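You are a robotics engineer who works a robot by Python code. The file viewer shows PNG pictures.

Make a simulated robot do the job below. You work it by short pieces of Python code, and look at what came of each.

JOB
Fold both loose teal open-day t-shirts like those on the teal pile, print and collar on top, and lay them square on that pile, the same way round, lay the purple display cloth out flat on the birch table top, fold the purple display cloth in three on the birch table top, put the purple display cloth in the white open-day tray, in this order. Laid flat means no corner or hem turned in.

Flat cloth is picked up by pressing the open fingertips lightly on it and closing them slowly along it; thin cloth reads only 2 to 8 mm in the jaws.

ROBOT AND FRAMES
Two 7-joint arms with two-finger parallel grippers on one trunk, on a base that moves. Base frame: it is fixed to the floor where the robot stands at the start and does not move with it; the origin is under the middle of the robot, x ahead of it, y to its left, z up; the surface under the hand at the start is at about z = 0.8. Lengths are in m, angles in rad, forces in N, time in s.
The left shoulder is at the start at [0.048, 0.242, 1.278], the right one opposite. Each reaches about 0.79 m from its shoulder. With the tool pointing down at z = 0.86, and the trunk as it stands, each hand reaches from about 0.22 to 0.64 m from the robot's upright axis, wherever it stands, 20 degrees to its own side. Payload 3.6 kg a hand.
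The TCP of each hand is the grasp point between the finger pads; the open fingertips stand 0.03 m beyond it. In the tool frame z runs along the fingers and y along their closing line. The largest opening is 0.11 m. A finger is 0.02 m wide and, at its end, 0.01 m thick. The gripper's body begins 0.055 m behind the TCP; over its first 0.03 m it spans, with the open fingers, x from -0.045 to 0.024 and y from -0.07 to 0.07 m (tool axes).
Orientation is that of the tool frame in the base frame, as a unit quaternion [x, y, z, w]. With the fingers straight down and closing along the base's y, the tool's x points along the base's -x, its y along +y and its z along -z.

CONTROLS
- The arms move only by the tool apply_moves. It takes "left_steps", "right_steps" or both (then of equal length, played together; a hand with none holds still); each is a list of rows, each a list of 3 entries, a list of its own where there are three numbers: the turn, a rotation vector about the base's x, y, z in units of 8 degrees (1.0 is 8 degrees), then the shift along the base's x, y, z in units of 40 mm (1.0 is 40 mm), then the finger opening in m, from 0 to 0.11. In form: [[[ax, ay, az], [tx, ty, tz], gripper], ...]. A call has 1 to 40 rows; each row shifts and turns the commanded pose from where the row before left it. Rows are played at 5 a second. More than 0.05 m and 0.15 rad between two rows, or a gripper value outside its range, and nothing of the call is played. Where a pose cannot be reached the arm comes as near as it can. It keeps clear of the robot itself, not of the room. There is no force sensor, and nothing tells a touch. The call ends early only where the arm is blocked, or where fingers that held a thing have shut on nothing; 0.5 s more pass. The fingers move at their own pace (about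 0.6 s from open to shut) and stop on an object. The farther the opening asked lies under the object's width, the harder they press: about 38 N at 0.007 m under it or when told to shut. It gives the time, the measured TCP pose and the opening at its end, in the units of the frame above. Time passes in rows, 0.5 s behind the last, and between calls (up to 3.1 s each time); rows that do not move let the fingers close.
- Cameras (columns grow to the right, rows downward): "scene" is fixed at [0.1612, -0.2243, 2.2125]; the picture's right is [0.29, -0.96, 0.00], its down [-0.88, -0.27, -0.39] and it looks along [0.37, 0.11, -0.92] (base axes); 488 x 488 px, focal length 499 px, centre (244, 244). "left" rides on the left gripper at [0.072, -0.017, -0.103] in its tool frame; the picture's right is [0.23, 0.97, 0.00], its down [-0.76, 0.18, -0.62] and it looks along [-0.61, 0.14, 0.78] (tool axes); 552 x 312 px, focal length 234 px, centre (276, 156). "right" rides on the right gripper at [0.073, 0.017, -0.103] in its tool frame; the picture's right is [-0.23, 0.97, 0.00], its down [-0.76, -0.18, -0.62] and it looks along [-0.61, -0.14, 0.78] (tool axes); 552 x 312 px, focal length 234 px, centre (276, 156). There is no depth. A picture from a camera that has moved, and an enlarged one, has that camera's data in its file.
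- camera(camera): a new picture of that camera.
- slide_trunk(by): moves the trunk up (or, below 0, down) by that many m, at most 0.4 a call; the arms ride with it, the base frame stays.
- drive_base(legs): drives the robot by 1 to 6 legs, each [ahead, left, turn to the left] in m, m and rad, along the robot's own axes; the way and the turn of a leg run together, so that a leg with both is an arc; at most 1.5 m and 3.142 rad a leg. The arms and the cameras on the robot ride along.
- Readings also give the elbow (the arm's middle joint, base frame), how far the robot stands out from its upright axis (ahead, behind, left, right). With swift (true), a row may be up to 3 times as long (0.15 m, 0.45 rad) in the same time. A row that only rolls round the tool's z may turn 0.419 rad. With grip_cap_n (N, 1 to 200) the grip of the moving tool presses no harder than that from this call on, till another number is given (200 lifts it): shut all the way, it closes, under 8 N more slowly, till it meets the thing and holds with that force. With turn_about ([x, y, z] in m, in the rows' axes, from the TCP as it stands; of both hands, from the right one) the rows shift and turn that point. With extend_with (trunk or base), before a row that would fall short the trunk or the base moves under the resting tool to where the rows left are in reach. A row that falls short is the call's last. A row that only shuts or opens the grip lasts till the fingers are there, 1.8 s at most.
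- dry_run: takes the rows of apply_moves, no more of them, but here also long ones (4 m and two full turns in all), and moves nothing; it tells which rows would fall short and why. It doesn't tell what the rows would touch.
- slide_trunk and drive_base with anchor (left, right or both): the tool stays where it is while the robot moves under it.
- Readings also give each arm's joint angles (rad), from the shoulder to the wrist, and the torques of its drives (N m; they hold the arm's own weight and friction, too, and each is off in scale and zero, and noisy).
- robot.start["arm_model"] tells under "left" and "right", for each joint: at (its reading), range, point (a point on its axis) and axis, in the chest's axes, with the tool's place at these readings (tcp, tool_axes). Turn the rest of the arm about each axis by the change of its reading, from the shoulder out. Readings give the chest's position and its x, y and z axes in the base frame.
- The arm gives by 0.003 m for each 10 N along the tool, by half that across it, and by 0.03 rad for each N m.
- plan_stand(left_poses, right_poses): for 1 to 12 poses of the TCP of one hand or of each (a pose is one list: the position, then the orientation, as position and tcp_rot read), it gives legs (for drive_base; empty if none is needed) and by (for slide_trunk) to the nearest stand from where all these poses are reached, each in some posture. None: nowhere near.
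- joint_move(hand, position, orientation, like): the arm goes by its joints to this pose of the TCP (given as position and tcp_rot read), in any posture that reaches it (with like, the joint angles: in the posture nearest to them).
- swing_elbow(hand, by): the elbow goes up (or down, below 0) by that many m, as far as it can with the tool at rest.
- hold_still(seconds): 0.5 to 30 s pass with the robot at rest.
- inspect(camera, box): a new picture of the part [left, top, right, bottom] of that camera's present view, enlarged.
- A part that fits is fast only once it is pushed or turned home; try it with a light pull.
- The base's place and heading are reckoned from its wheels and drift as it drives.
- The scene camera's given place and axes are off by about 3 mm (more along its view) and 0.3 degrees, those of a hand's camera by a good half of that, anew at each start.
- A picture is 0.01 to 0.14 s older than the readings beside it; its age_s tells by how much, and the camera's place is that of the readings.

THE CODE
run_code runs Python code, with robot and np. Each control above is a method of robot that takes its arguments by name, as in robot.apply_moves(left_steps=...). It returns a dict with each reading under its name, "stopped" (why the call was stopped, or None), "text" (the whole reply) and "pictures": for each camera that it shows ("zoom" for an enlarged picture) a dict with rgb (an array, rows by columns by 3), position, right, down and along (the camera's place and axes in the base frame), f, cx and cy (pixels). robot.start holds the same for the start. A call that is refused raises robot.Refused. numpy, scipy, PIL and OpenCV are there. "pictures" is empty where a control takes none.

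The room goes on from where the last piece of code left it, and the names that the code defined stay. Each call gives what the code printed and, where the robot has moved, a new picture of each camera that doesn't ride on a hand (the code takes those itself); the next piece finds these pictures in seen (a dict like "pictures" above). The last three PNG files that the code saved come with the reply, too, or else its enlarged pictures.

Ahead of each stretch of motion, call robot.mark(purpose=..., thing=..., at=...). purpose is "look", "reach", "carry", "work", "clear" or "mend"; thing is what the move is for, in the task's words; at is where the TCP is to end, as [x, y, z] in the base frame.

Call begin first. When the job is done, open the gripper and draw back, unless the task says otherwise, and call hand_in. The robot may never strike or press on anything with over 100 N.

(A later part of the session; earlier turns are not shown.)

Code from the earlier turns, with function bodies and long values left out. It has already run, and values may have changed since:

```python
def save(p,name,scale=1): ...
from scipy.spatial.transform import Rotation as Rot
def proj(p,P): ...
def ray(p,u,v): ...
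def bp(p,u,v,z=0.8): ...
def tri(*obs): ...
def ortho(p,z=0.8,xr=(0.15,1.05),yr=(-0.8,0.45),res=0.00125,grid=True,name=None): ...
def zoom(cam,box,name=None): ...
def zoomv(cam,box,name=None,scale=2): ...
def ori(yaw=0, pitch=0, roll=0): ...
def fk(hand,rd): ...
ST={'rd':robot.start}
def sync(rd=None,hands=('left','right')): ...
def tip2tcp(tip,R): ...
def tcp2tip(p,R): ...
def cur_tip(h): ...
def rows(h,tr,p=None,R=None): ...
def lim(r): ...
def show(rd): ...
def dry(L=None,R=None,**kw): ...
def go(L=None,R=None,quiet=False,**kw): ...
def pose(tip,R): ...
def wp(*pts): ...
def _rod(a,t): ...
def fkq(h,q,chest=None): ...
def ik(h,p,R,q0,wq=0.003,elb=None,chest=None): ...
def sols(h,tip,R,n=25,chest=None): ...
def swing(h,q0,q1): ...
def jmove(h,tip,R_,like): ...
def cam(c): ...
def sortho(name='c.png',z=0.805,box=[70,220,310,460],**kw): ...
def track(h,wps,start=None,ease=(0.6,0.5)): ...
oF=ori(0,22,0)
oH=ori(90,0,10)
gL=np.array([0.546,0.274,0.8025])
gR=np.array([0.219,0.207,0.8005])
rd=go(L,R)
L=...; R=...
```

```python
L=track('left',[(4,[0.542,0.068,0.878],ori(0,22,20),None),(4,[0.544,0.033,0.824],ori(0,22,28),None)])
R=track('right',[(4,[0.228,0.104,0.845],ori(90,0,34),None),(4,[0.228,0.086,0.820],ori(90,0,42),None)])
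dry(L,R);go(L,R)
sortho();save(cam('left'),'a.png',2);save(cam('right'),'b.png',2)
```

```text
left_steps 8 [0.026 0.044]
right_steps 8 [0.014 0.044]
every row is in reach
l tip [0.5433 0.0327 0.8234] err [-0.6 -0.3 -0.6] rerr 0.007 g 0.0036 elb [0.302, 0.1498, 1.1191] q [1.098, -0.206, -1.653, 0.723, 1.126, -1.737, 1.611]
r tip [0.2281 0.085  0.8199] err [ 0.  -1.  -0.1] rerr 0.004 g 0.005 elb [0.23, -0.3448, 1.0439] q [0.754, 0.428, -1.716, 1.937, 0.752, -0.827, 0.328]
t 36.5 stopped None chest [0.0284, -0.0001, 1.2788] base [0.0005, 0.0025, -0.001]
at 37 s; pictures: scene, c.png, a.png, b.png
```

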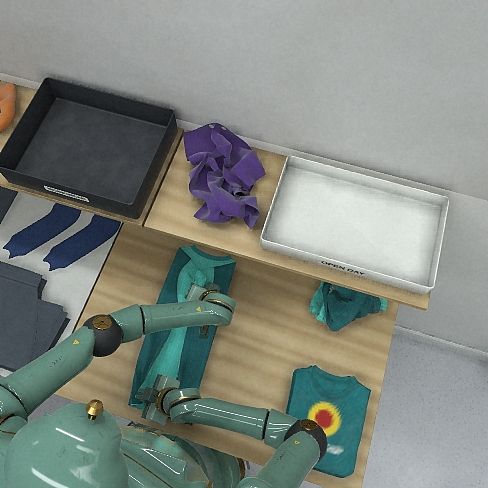

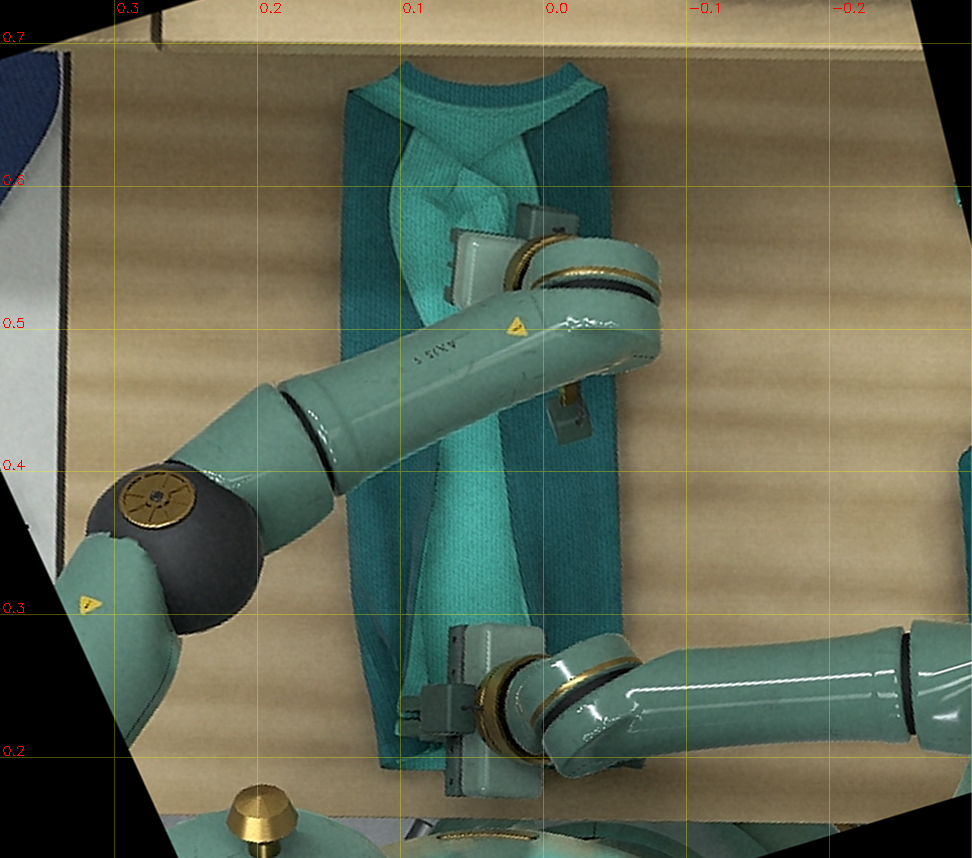

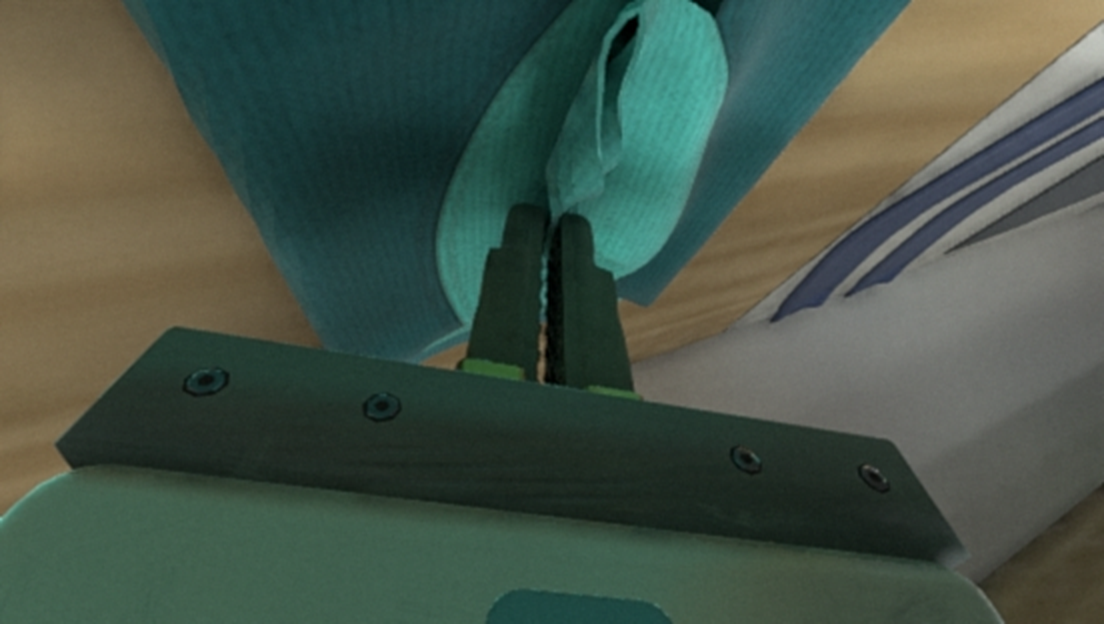

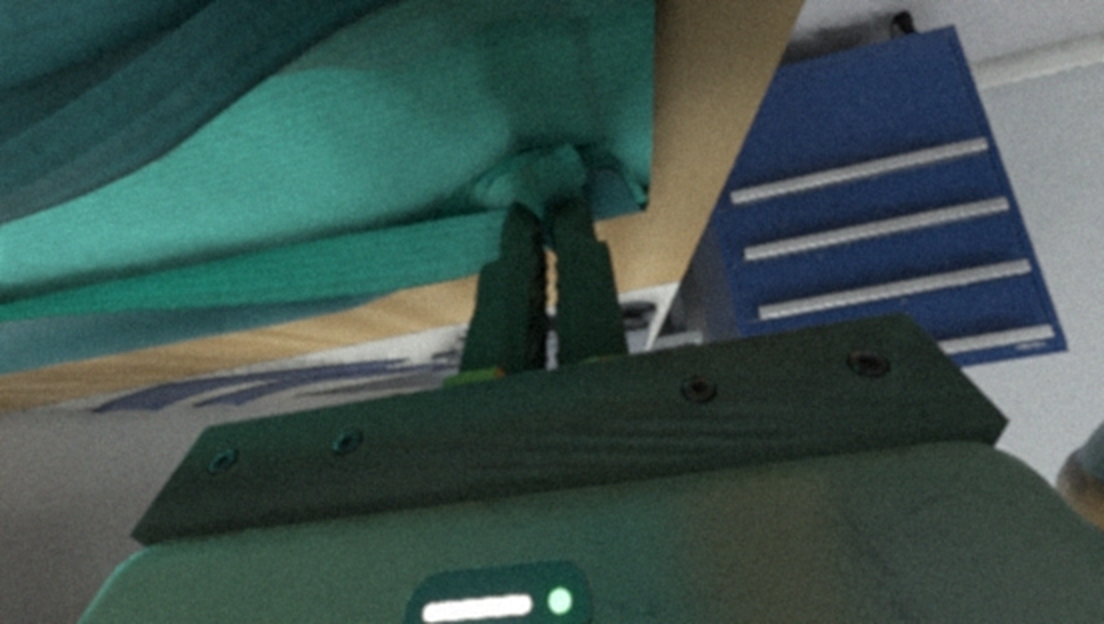

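```python
robot.mark(purpose='clear',thing='left side of the teal t-shirt',at=list(map(float,tip2tcp([0.47,0.16,0.93],oF))))
L=track('left',[(2,[0.544,0.030,0.824],None,0.02),(4,[0.544,-0.005,0.824],ori(0,22,14),0.02),(3,[0.53,-0.005,0.875],ori(0,22,8),0.03),(7,[0.45,0.19,0.93],ori(0,22,0),0.035)])
R=track('right',[(2,[0.228,0.082,0.821],None,0.022),(4,[0.228,0.055,0.826],None,0.022),(3,[0.24,0.02,0.87],ori(80,0,30),0.03),(7,[0.40,-0.15,0.93],ori(40,12,10),0.035)])
dry(L,R);go(L,R)
sortho();save(cam('left'),'a.png',2);save(cam('right'),'b.png',2)
```

```text
left_steps 16 [0.042 0.061]
right_steps 16 [0.041 0.11 ]
every row is in reach
l tip [0.4498 0.1903 0.9296] err [-0.2  0.2 -0.4] rerr 0.004 g 0.0357 elb [0.25, 0.4531, 1.1649] q [1.127, 0.831, -1.456, 2.084, 1.267, -1.667, 1.794]
r tip [ 0.3997 -0.1499  0.9301] err [-0.3  0.1  0.1] rerr 0.003 g 0.0361 elb [0.2519, -0.456, 1.1759] q [1.18, 0.846, -1.508, 2.143, 1.435, -1.517, 1.096]
t 41.2 stopped None chest [0.0286, -0.0, 1.2787] base [0.0005, 0.0025, -0.001]
at 41 s; pictures: scene, c.png, a.png, b.png
```

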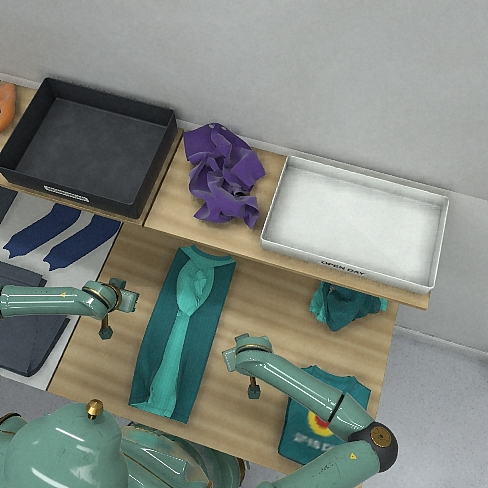

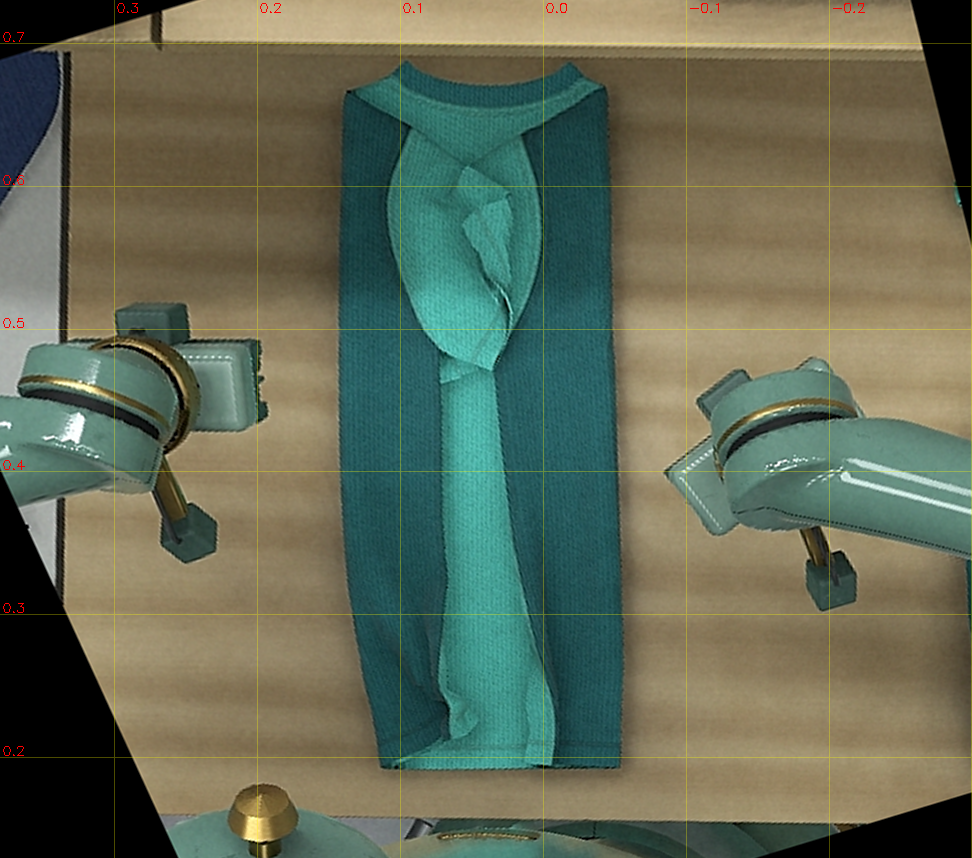

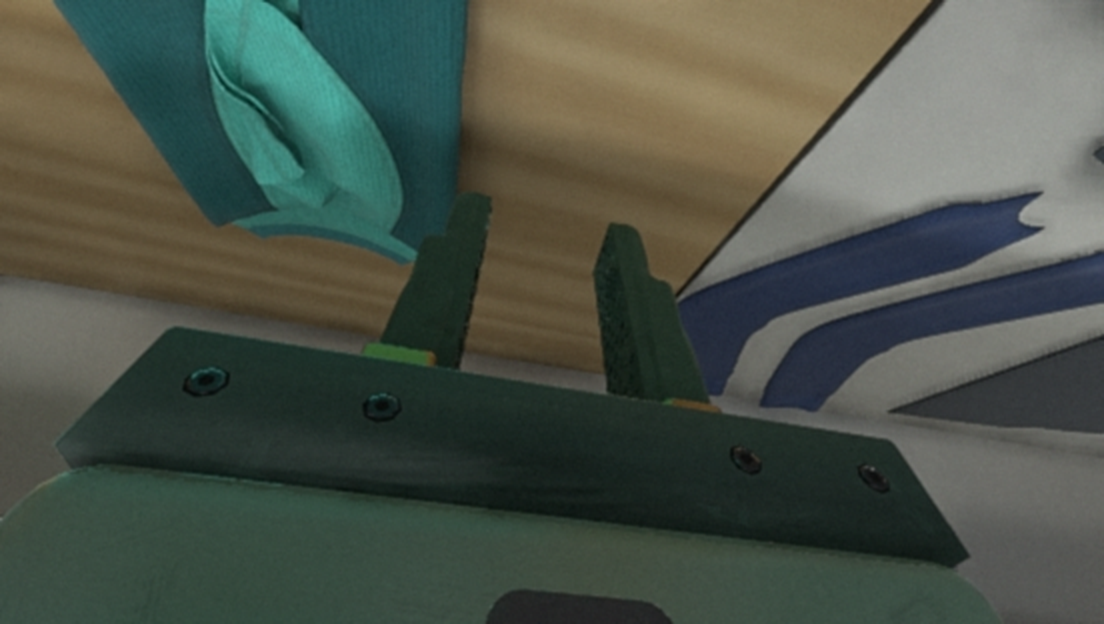

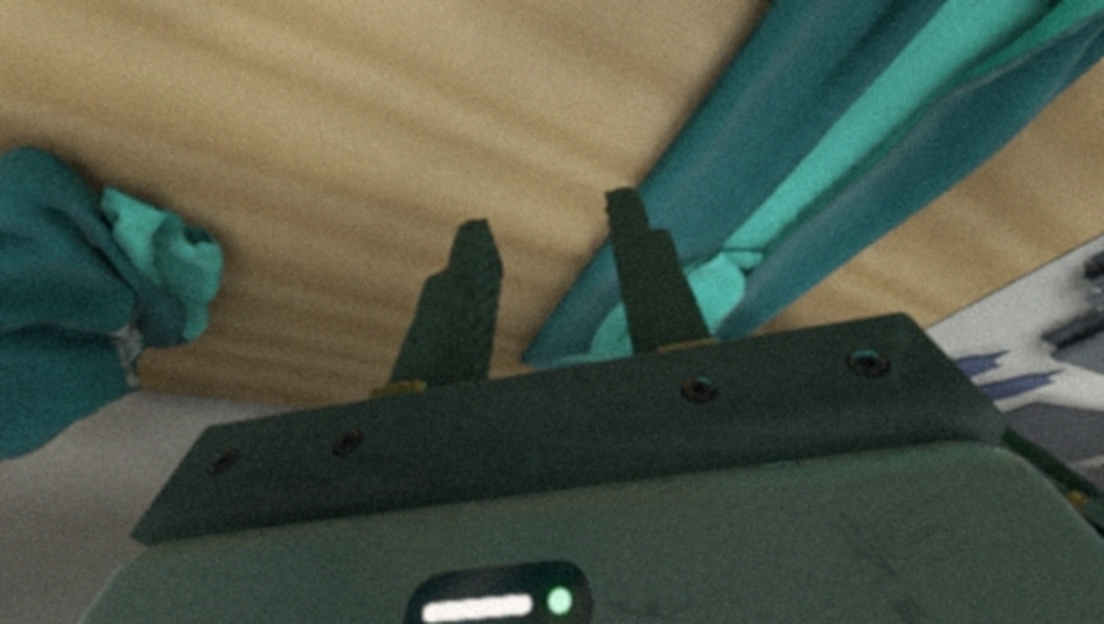

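```python
Lc=cam('left');Rc=cam('right')
print(bp(Lc,110.5,112.5,0.806),bp(Lc,205,131.5,0.804),bp(Lc,123.5,119,0.804),bp(Rc,261,180,0.806))
for pt in (28,32,36):
    L=wp(([0.56,0.125,0.86],ori(0,pt,-3)),([0.662,0.120,0.805],ori(0,pt,-3)),([0.662,0.107,0.805],ori(0,pt,-9)),([0.58,0.11,0.92],ori(0,45,-9)))
    R=wp(([0.56,-0.03,0.86],ori(0,pt,3)),([0.662,-0.025,0.805],ori(0,pt,3)),([0.662,-0.012,0.805],ori(0,pt,9)),([0.58,-0.015,0.92],ori(0,45,9)))
    print(pt);dry(L,R)
# final pose as seen from a base 0.25 m further back
for pt in (80,90,100):
  for bx in (0.22,0.28):
    L=wp(([0.56,0.125,0.92],ori(0,45,-9)),([0.26+bx,0.11,0.90],ori(0,70,-9)),([0.20+bx,0.11,0.835],ori(0,pt,-9)))
    R=wp(([0.56,-0.03,0.92],ori(0,45,9)),([0.26+bx,-0.02,0.90],ori(0,70,9)),([0.20+bx,-0.02,0.835],ori(0,pt,9)))
    print(pt,bx);dry(L,R)
```

```text
[ 0.66823212 -0.0389262   0.806     ] [0.67542474 0.10561979 0.804     ] [ 0.68319743 -0.02549585  0.804     ] [ 0.66644964 -0.0416557   0.806     ]
28
left_steps 4 [0.144 0.297]
right_steps 4 [0.209 0.72 ]
right hand would fall short: row 2, 3 (row 2: the arm is stretched; short by 0.015 m and 0.0 rad; another posture of the arm reaches the last pose; with extend_with the robot looks for a place from which the rows are in reach)
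32
left_steps 4 [0.143 0.227]
right_steps 4 [0.208 0.744]
right hand would fall short: row 2, 3 (row 2: the arm is stretched; short by 0.007 m and 0.0 rad; another posture of the arm reaches the last pose; with extend_with the robot looks for a place from which the rows are in reach)
36
left_steps 4 [0.142 0.25 ]
right_steps 4 [0.207 0.775]
every row is in reach
80 0.22
left_steps 3 [0.119 0.436]
right_steps 3 [0.19  0.891]
every row is in reach
80 0.28
left_steps 3 [0.119 0.436]
right_steps 3 [0.19  0.891]
every row is in reach
90 0.22
left_steps 3 [0.119 0.436]
right_steps 3 [0.19  0.891]
every row is in reach
90 0.28
left_steps 3 [0.119 0.436]
right_steps 3 [0.19  0.891]
every row is in reach
100 0.22
left_steps 3 [0.119 0.524]
right_steps 3 [0.19  0.891]
every row is in reach
100 0.28
left_steps 3 [0.119 0.524]
right_steps 3 [0.19  0.891]
every row is in reach
at 41 s; pictures: scene
```

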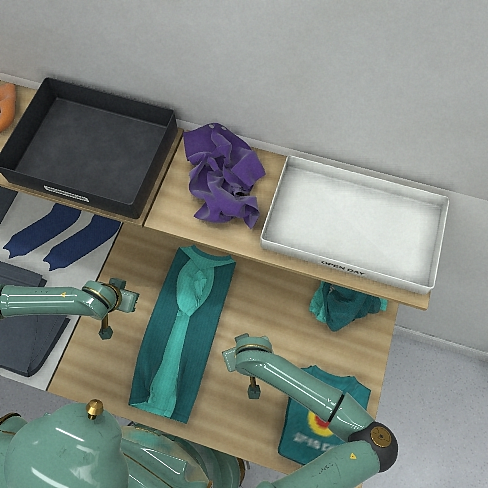

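```python
oL=ori(0,36,-3);oR=ori(0,36,3)
gL=np.array([0.661,0.117,0.8035]);gR=np.array([0.661,-0.020,0.8045])
L=track('left',[(7,[0.58,0.135,0.865],ori(0,34,-3),0.034),(4,gL+[-0.006,0,0.022],oL,0.034),(3,gL,oL,0.034)])
R=track('right',[(7,[0.58,-0.045,0.865],ori(4,34,3),0.034),(4,gR+[-0.006,0,0.022],oR,0.034),(3,gR,oR,0.034)])
dry(L,R)
robot.mark(purpose='reach',thing='shoulders of the teal t-shirt',at=list(map(float,R[-1][0])))
go(L,R)
for h in('left','right'): print(fk(h,ST['rd']).round(3)[3:])
save(cam('left'),'a.png',2);save(cam('right'),'b.png',2)
```

```text
left_steps 14 [0.026 0.031]
right_steps 14 [0.035 0.1  ]
every row is in reach
l tip [0.6605 0.117  0.8062] err [-0.6  0.   2.7] rerr 0.006 g 0.0346 elb [0.311, 0.2652, 1.1099] q [1.072, 0.168, -1.496, 0.77, 0.829, -0.794, 1.234]
r tip [ 0.6596 -0.0206  0.8099] err [-1.6 -0.3  5.3] rerr 0.013 g 0.0329 elb [0.2979, -0.1291, 1.1271] q [1.108, -0.274, -1.613, 0.185, 0.993, -0.656, 1.086]
t 45.0 stopped None chest [0.0262, 0.0001, 1.2795] base [0.0005, 0.0025, -0.001]
[[0.309 0.265 1.11 ]
 [0.389 0.237 1.063]
 [0.53  0.127 0.984]
 [0.562 0.124 0.939]
 [0.642 0.118 0.831]]
[[ 0.296 -0.129  1.127]
 [ 0.378 -0.114  1.079]
 [ 0.528 -0.028  0.987]
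 [ 0.561 -0.026  0.943]
 [ 0.641 -0.022  0.834]]
at 45 s; pictures: scene, a.png, b.png
```

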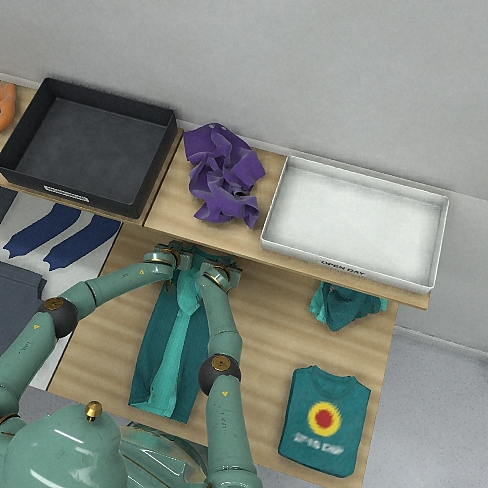

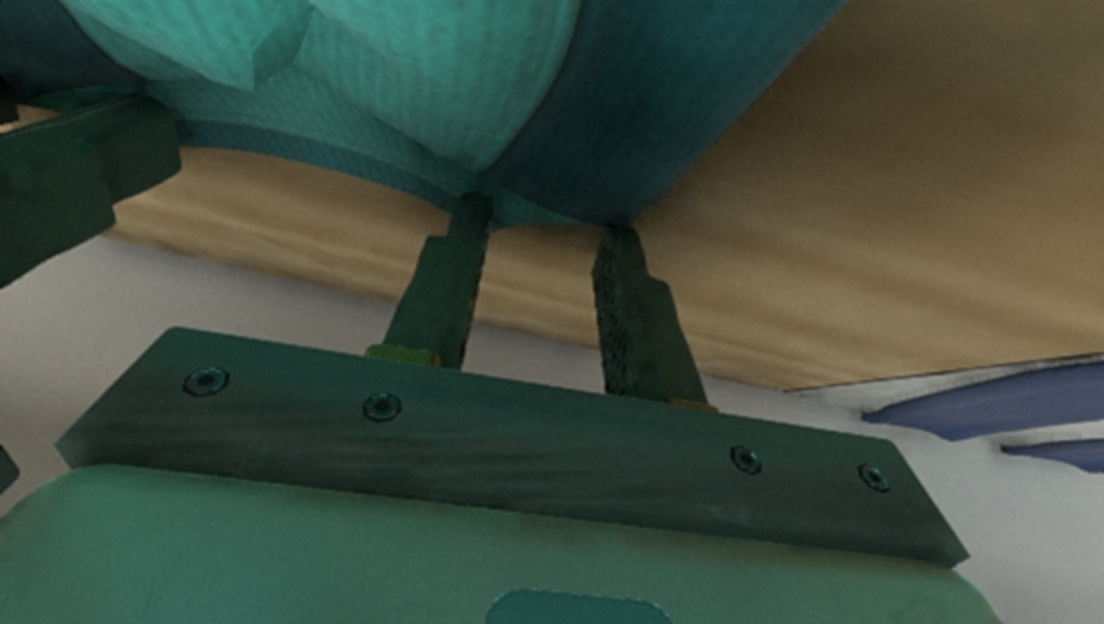

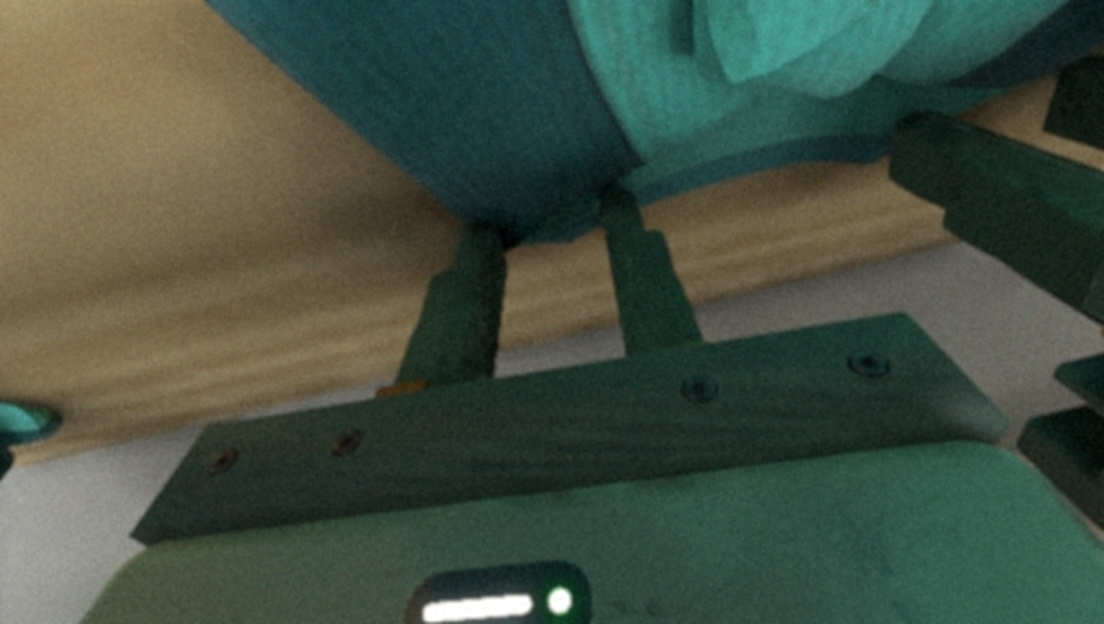

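```python
robot.mark(purpose='work',thing='fold the teal t-shirt in half, collar onto hem',at=[0.17,0.11,0.84])
L=track('left',[(4,gL+[0,-0.008,0.0005],ori(0,36,-5),0.012),(2,gL+[0,-0.012,0.0005],ori(0,36,-9),0.0),(1,None,None,None)])
R=track('right',[(4,gR+[0,0.008,0.002],ori(0,36,5),0.012),(2,gR+[0,0.012,0.002],ori(0,36,9),0.0),(1,None,None,None)])
dry(L,R);rd=go(L,R)
save(cam('left'),'a.png',2);save(cam('right'),'b.png',2)
```

```text
left_steps 7 [0.002 0.035]
right_steps 7 [0.002 0.035]
every row is in reach
l tip [0.6615 0.1055 0.8052] err [0.4 0.4 1.2] rerr 0.006 g 0.0017 elb [0.3092, 0.2679, 1.1082] q [1.059, 0.176, -1.47, 0.764, 0.874, -0.705, 1.182]
r tip [ 0.6604 -0.0105  0.8097] err [-0.8 -2.2  3.1] rerr 0.011 g 0.0027 elb [0.3079, -0.156, 1.127] q [1.141, -0.185, -1.791, 0.349, 1.136, -0.6, 1.194]
t 46.7 stopped None chest [0.0276, -0.0, 1.2799] base [0.0005, 0.0025, -0.001]
at 47 s; pictures: scene, a.png, b.png
```

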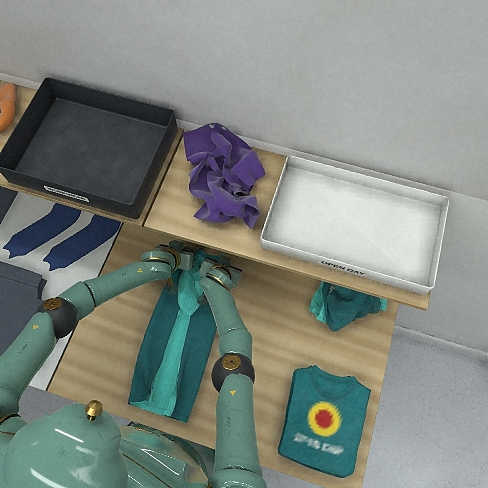

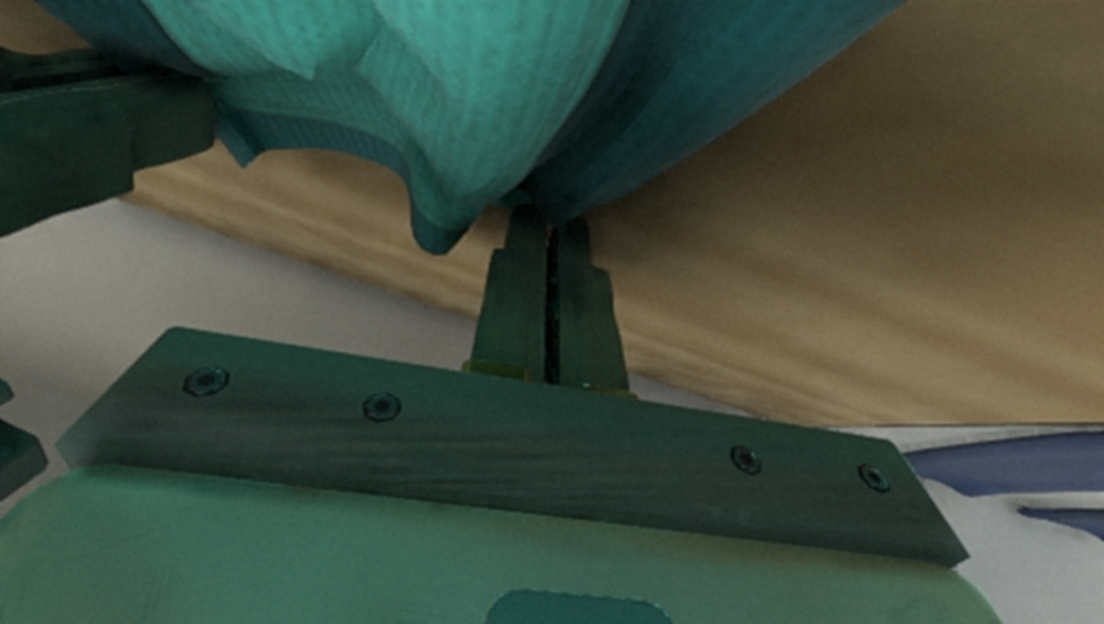

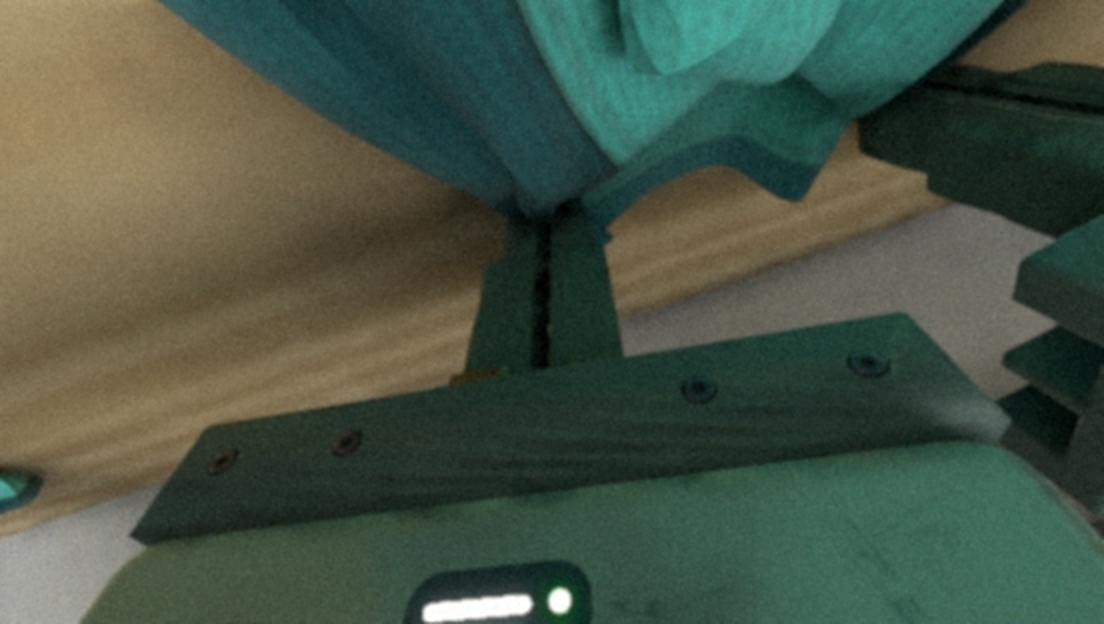

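```python
L=track('left',[(3,[0.648,0.115,0.832],ori(0,38,-7),None),(4,[0.60,0.124,0.895],ori(0,44,-5),None)])
R=track('right',[(3,[0.648,-0.016,0.834],ori(0,38,7),None),(4,[0.60,-0.020,0.895],ori(0,44,5),None)])
dry(L,R);rd=go(L,R)
save(cam('left'),'a.png',2);save(cam('right'),'b.png',2);sortho();
```

```text
left_steps 7 [0.023 0.028]
right_steps 7 [0.023 0.028]
every row is in reach
l tip [0.6004 0.125  0.8954] err [0.4 1.  0.4] rerr 0.002 g 0.0017 elb [0.2829, 0.369, 1.116] q [1.028, 0.511, -1.415, 1.548, 0.642, -1.204, 1.674]
r tip [ 0.5988 -0.022   0.8964] err [-1.4 -1.8  1.3] rerr 0.011 g 0.0027 elb [0.342, -0.276, 1.1769] q [1.342, 0.197, -1.887, 1.374, 0.787, -1.201, 2.065]
t 48.6 stopped None chest [0.0284, 0.0001, 1.2801] base [0.0005, 0.0025, -0.001]
at 49 s; pictures: scene, a.png, b.png, c.png
```

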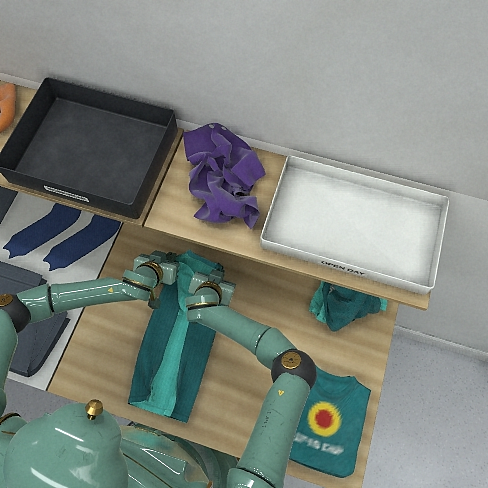

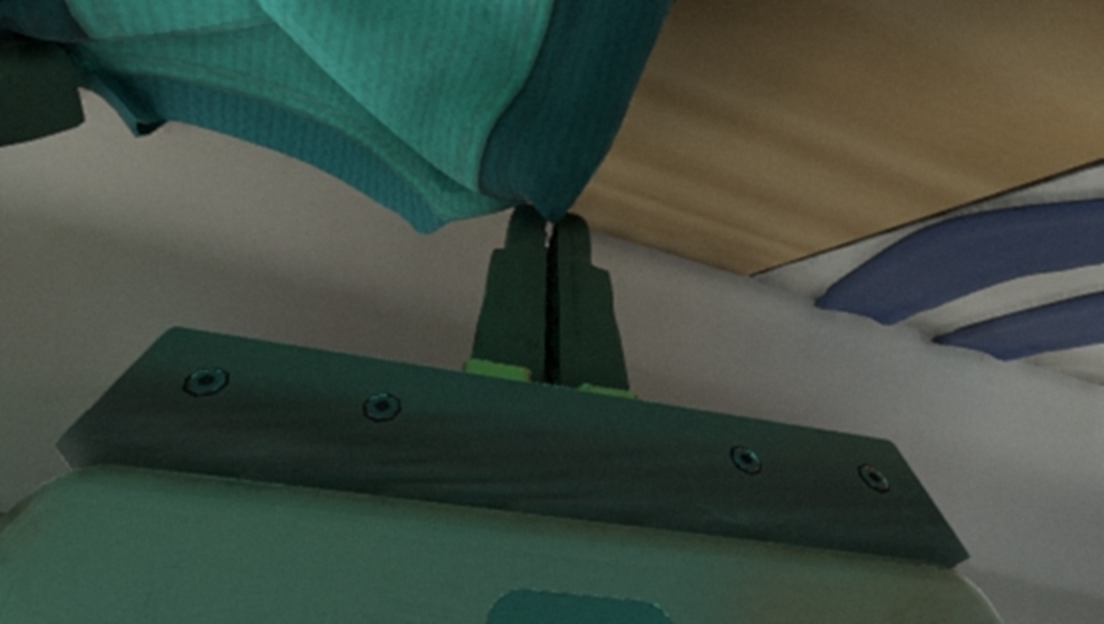

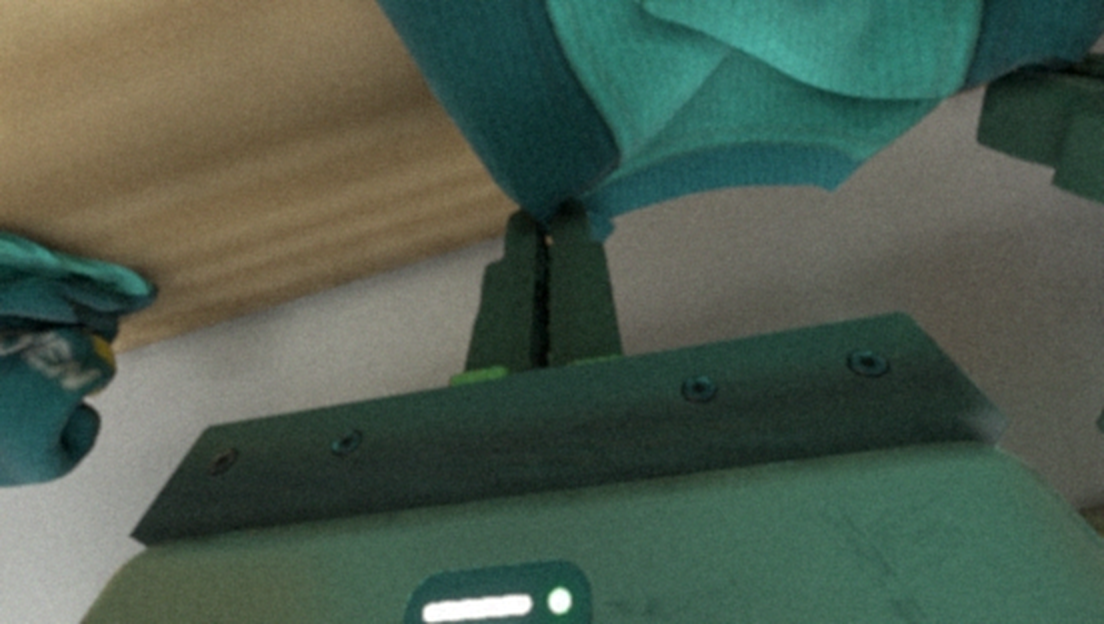

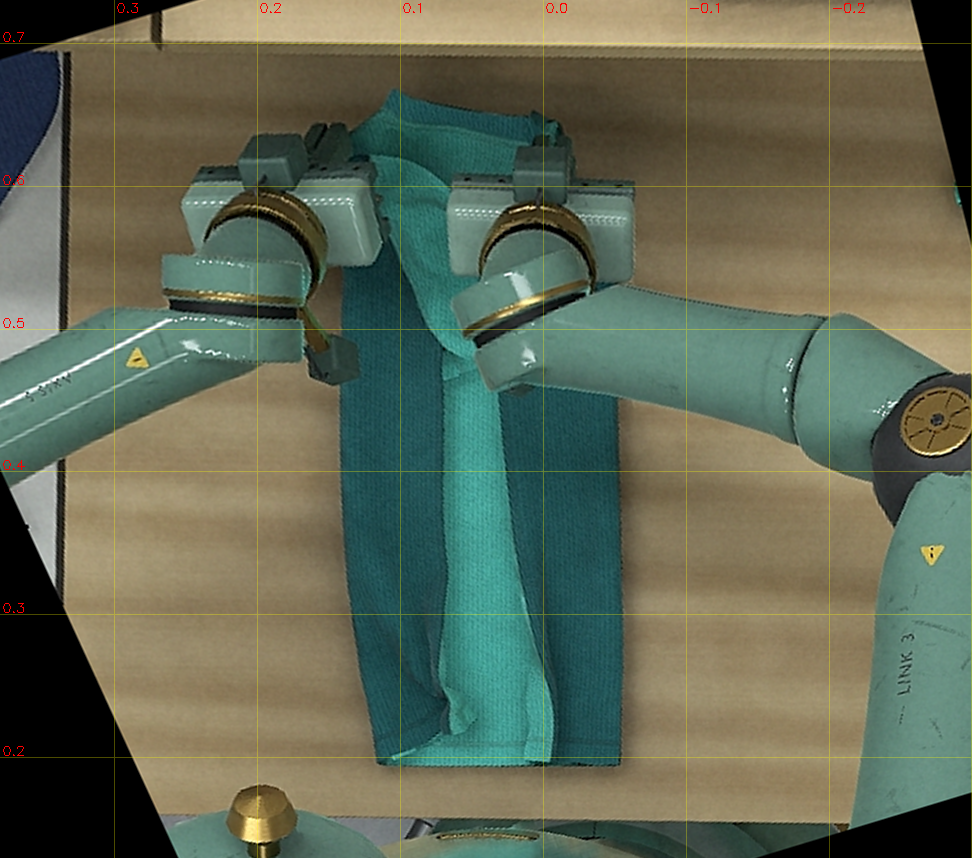

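```python
def drive(legs,**kw):
    rd=robot.drive_base(legs=legs,**kw);ST['rd']=rd;sync(rd);show(rd);return rd
def trunk(by,**kw):
    rd=robot.slide_trunk(by=by,**kw);ST['rd']=rd;sync(rd);show(rd);return rd
L=track('left',[(4,[0.55,0.123,0.945],ori(0,54,-5),None),(3,[0.505,0.122,0.962],ori(0,64,-5),None)])
R=track('right',[(4,[0.55,-0.023,0.945],ori(0,54,5),None),(3,[0.505,-0.025,0.962],ori(0,64,5),None)])
dry(L,R);rd=go(L,R)
drive([[-0.22,0,0]])
save(cam('left'),'a.png',2);save(cam('right'),'b.png',2);sortho(xr=(0.05,0.65));
```

```text
left_steps 7 [0.02  0.058]
right_steps 7 [0.02  0.058]
every row is in reach
l tip [0.5049 0.1224 0.9622] err [-0.1  0.4  0.2] rerr 0.002 g 0.0017 elb [0.2289, 0.408, 1.084] q [0.812, 0.653, -1.417, 2.072, 0.185, -1.609, 2.059]
r tip [ 0.5034 -0.0271  0.9628] err [-1.6 -1.9  0.8] rerr 0.007 g 0.0027 elb [0.3239, -0.31, 1.1461] q [1.23, 0.307, -1.883, 1.904, 0.543, -1.909, 2.56]
t 50.8 stopped None chest [0.0285, 0.0003, 1.2791] base [0.0005, 0.0025, -0.001]
l tip [0.2827 0.1219 0.9614] err [0. 0. 0.] rerr 0.000 g 0.0017 elb [0.0059, 0.408, 1.084] q [0.812, 0.653, -1.417, 2.07, 0.187, -1.607, 2.059]
r tip [ 0.2817 -0.0277  0.9623] err [0. 0. 0.] rerr 0.000 g 0.0027 elb [0.101, -0.311, 1.146] q [1.23, 0.307, -1.883, 1.902, 0.543, -1.908, 2.56]
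t 52.7 stopped None chest [-0.1931, -0.0009, 1.2791] base [-0.2244, -0.0029, 0.002]
at 53 s; pictures: scene, a.png, b.png, c.png
```

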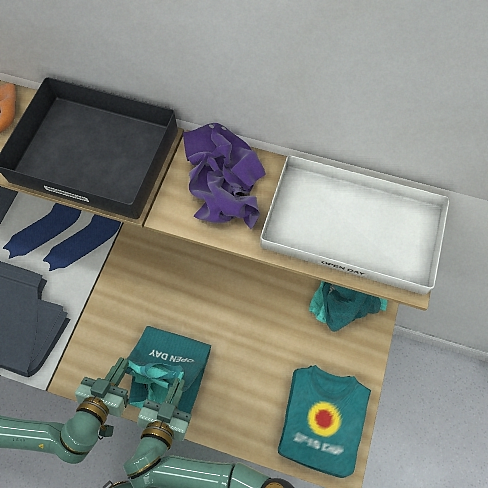

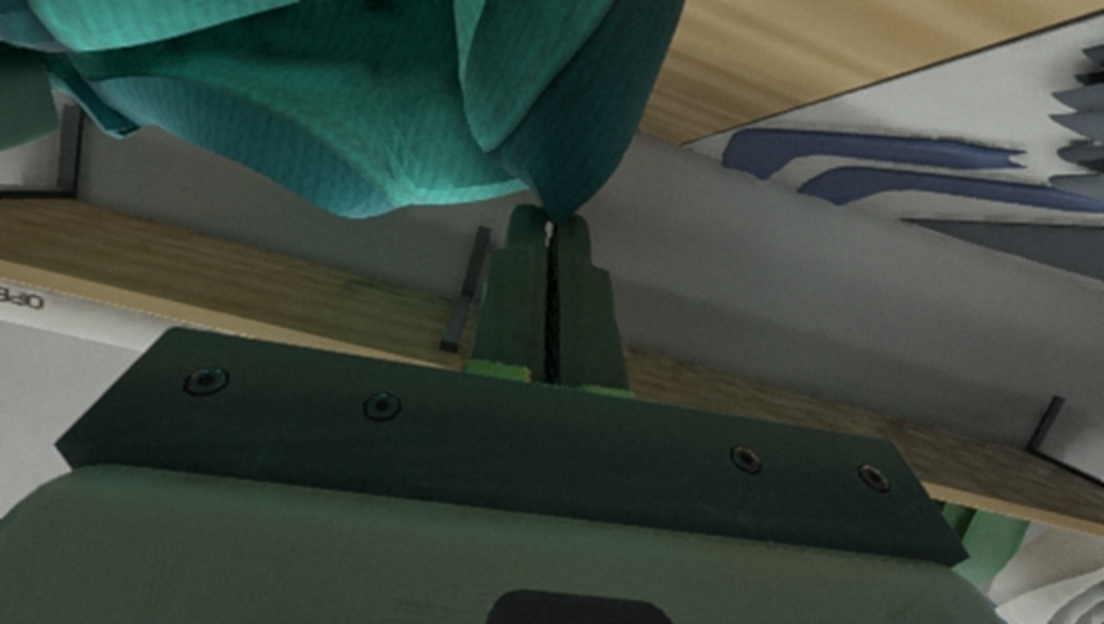

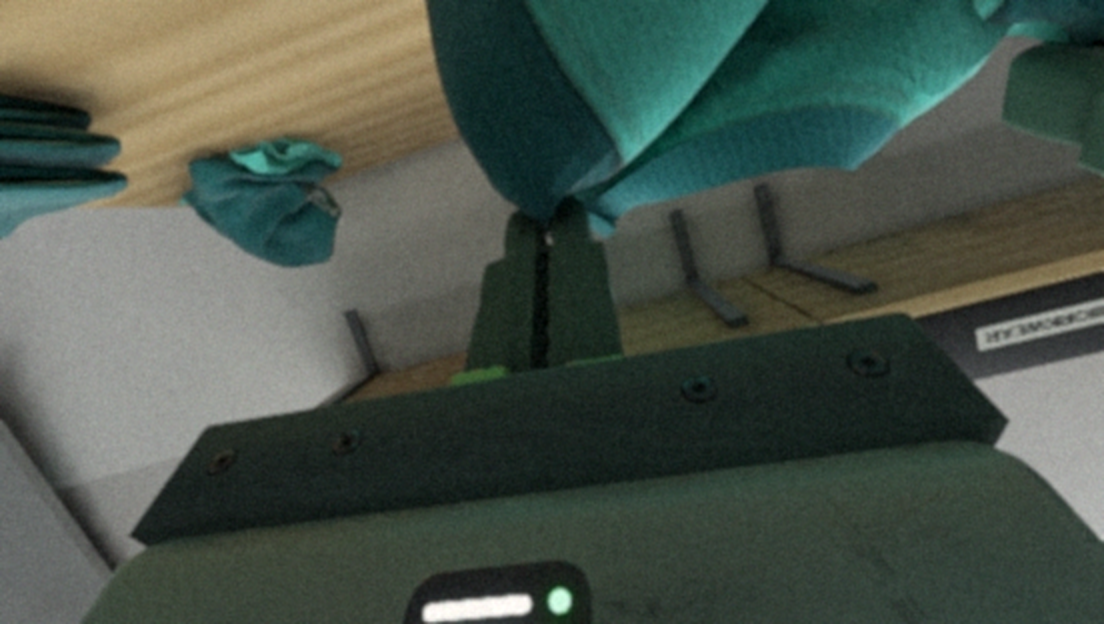

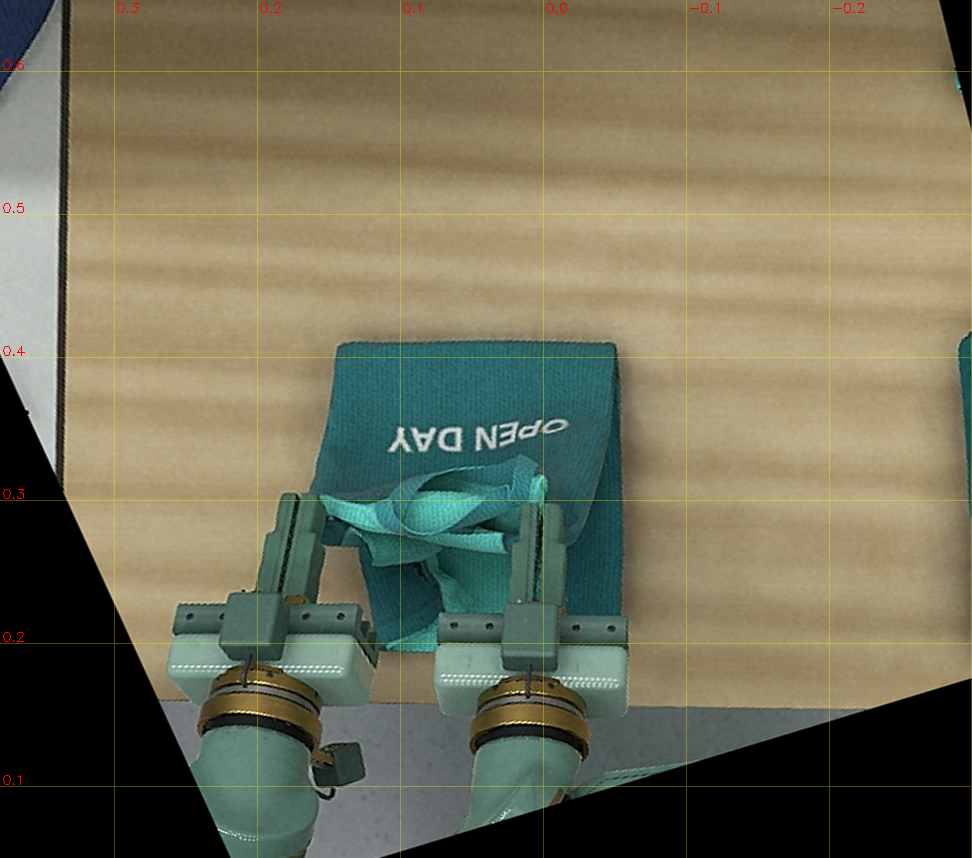

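```python
def oriw(pitch,splay): # pitch about y, then splay about the tool's own x (keeps wrists apart at any pitch)
    return ori(0,pitch,0)*Rot.from_euler('x',-splay,degrees=True)
print(oriw(0,5).apply([0,0,1]),oriw(90,5).apply([0,0,1]))
L=track('left',[(5,[0.232,0.122,0.895],oriw(84,-4),None),(5,[0.188,0.122,0.832],oriw(102,-4),None)])
R=track('right',[(5,[0.232,-0.028,0.895],oriw(84,4),None),(5,[0.188,-0.028,0.832],oriw(102,4),None)])
r=dry(L,R)
if 'every row' in r['text']:
    go(L,R)
    save(cam('left'),'a.png',2);save(cam('right'),'b.png',2);sortho(xr=(0.05,0.65));
```

```text
[ 0.          0.08715574 -0.9961947 ] [ 9.96194698e-01  8.71557427e-02 -1.11022302e-16]
left_steps 10 [0.021 0.073]
right_steps 10 [0.021 0.072]
every row is in reach
l tip [0.1876 0.122  0.8327] err [-0.4  0.   0.6] rerr 0.005 g 0.0017 elb [-0.078, 0.3331, 0.995] q [0.417, 0.391, -1.656, 1.234, -0.92, -1.831, 2.878]
r tip [ 0.1867 -0.0274  0.8328] err [-1.3  0.6  0.9] rerr 0.004 g 0.0027 elb [-0.05, -0.2479, 0.991] q [0.513, 0.108, -1.855, 1.045, -0.635, -1.983, 2.901]
t 55.7 stopped None chest [-0.1939, -0.0011, 1.2793] base [-0.2239, -0.0029, 0.002]
at 56 s; pictures: scene, a.png, b.png, c.png
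```

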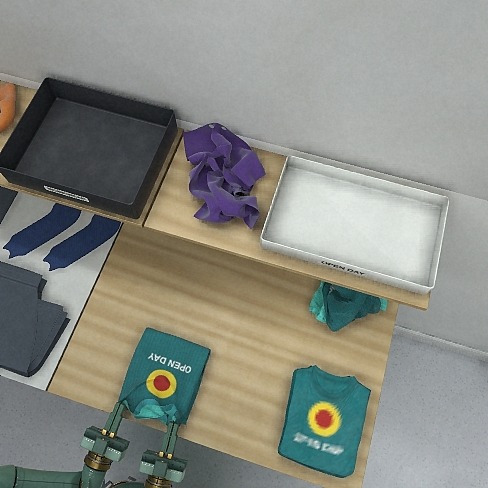

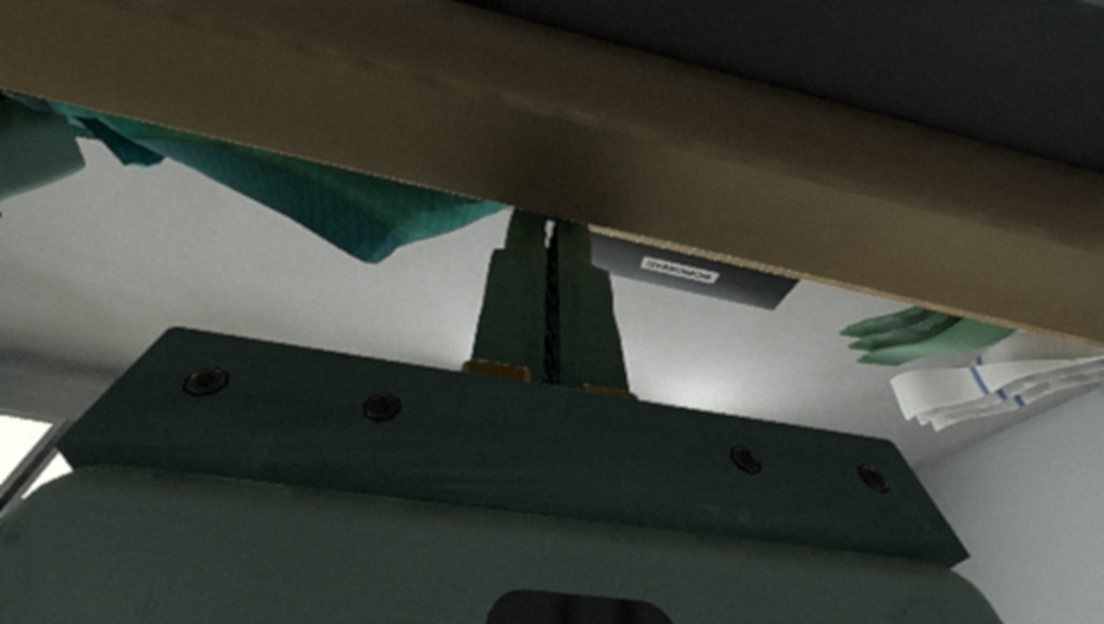

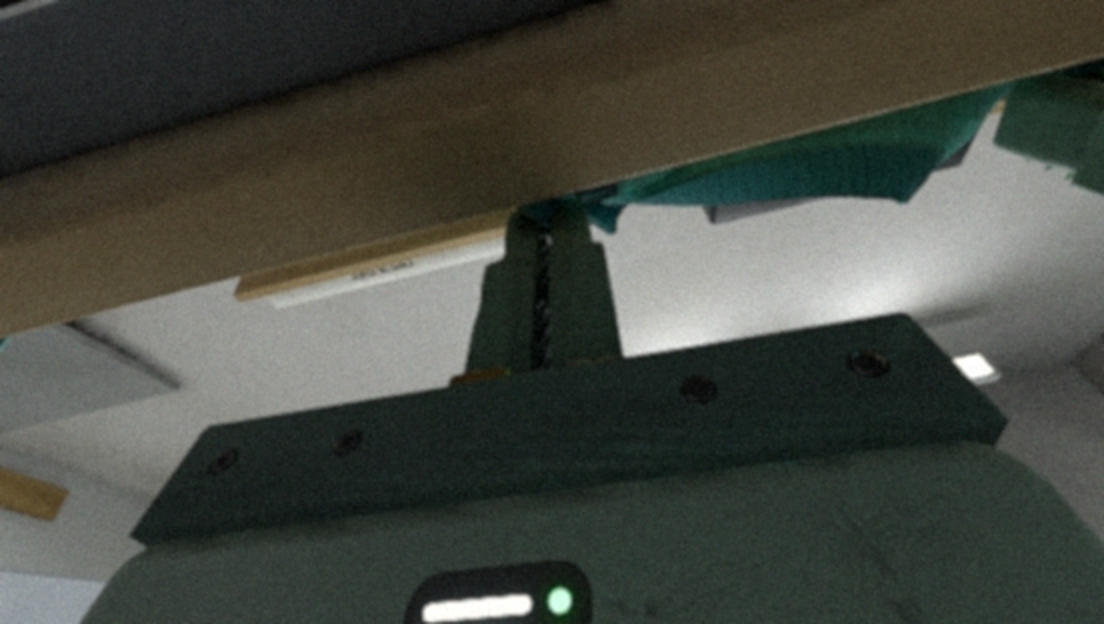

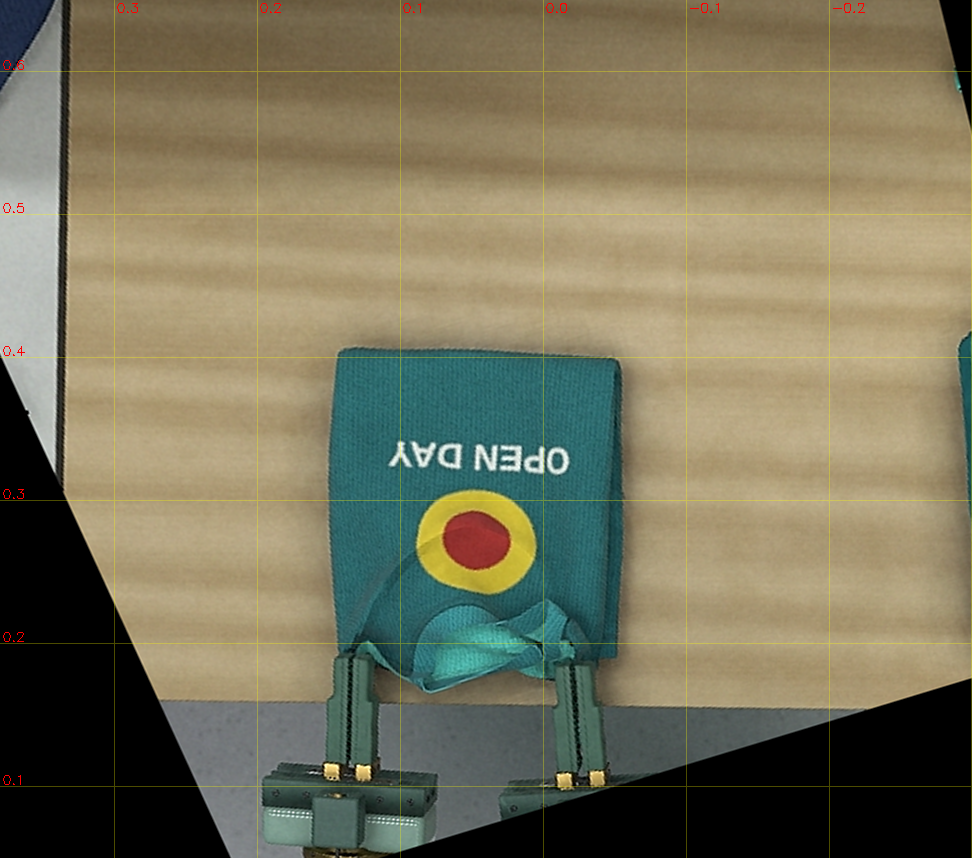

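```python
L=track('left',[(4,[0.178,0.124,0.828],oriw(114,-4),None)])
R=track('right',[(4,[0.176,-0.032,0.828],oriw(114,4),None)])
r=dry(L,R)
if 'every row' in r['text']:
    go(L,R)
    sortho('a.png',xr=(0.05,0.45),yr=(-0.15,0.25),res=0.0005,box=[100,320,230,450]);
```

```text
left_steps 4 [0.003 0.052]
right_steps 4 [0.004 0.052]
left hand would fall short: row 4 (row 4: joint 7 at its end (1 is at the shoulder); short by 0.003 m and 0.052 rad; another posture of the arm reaches the last pose; with extend_with the robot looks for a place from which the rows are in reach)
right hand would fall short: row 4 (row 4: joint 7 at its end (1 is at the shoulder); short by 0.003 m and 0.052 rad; the last pose is in reach with the trunk moved by -0.05 m; with extend_with the robot looks for a place from which the rows are in reach)
at 56 s; pictures: scene
```

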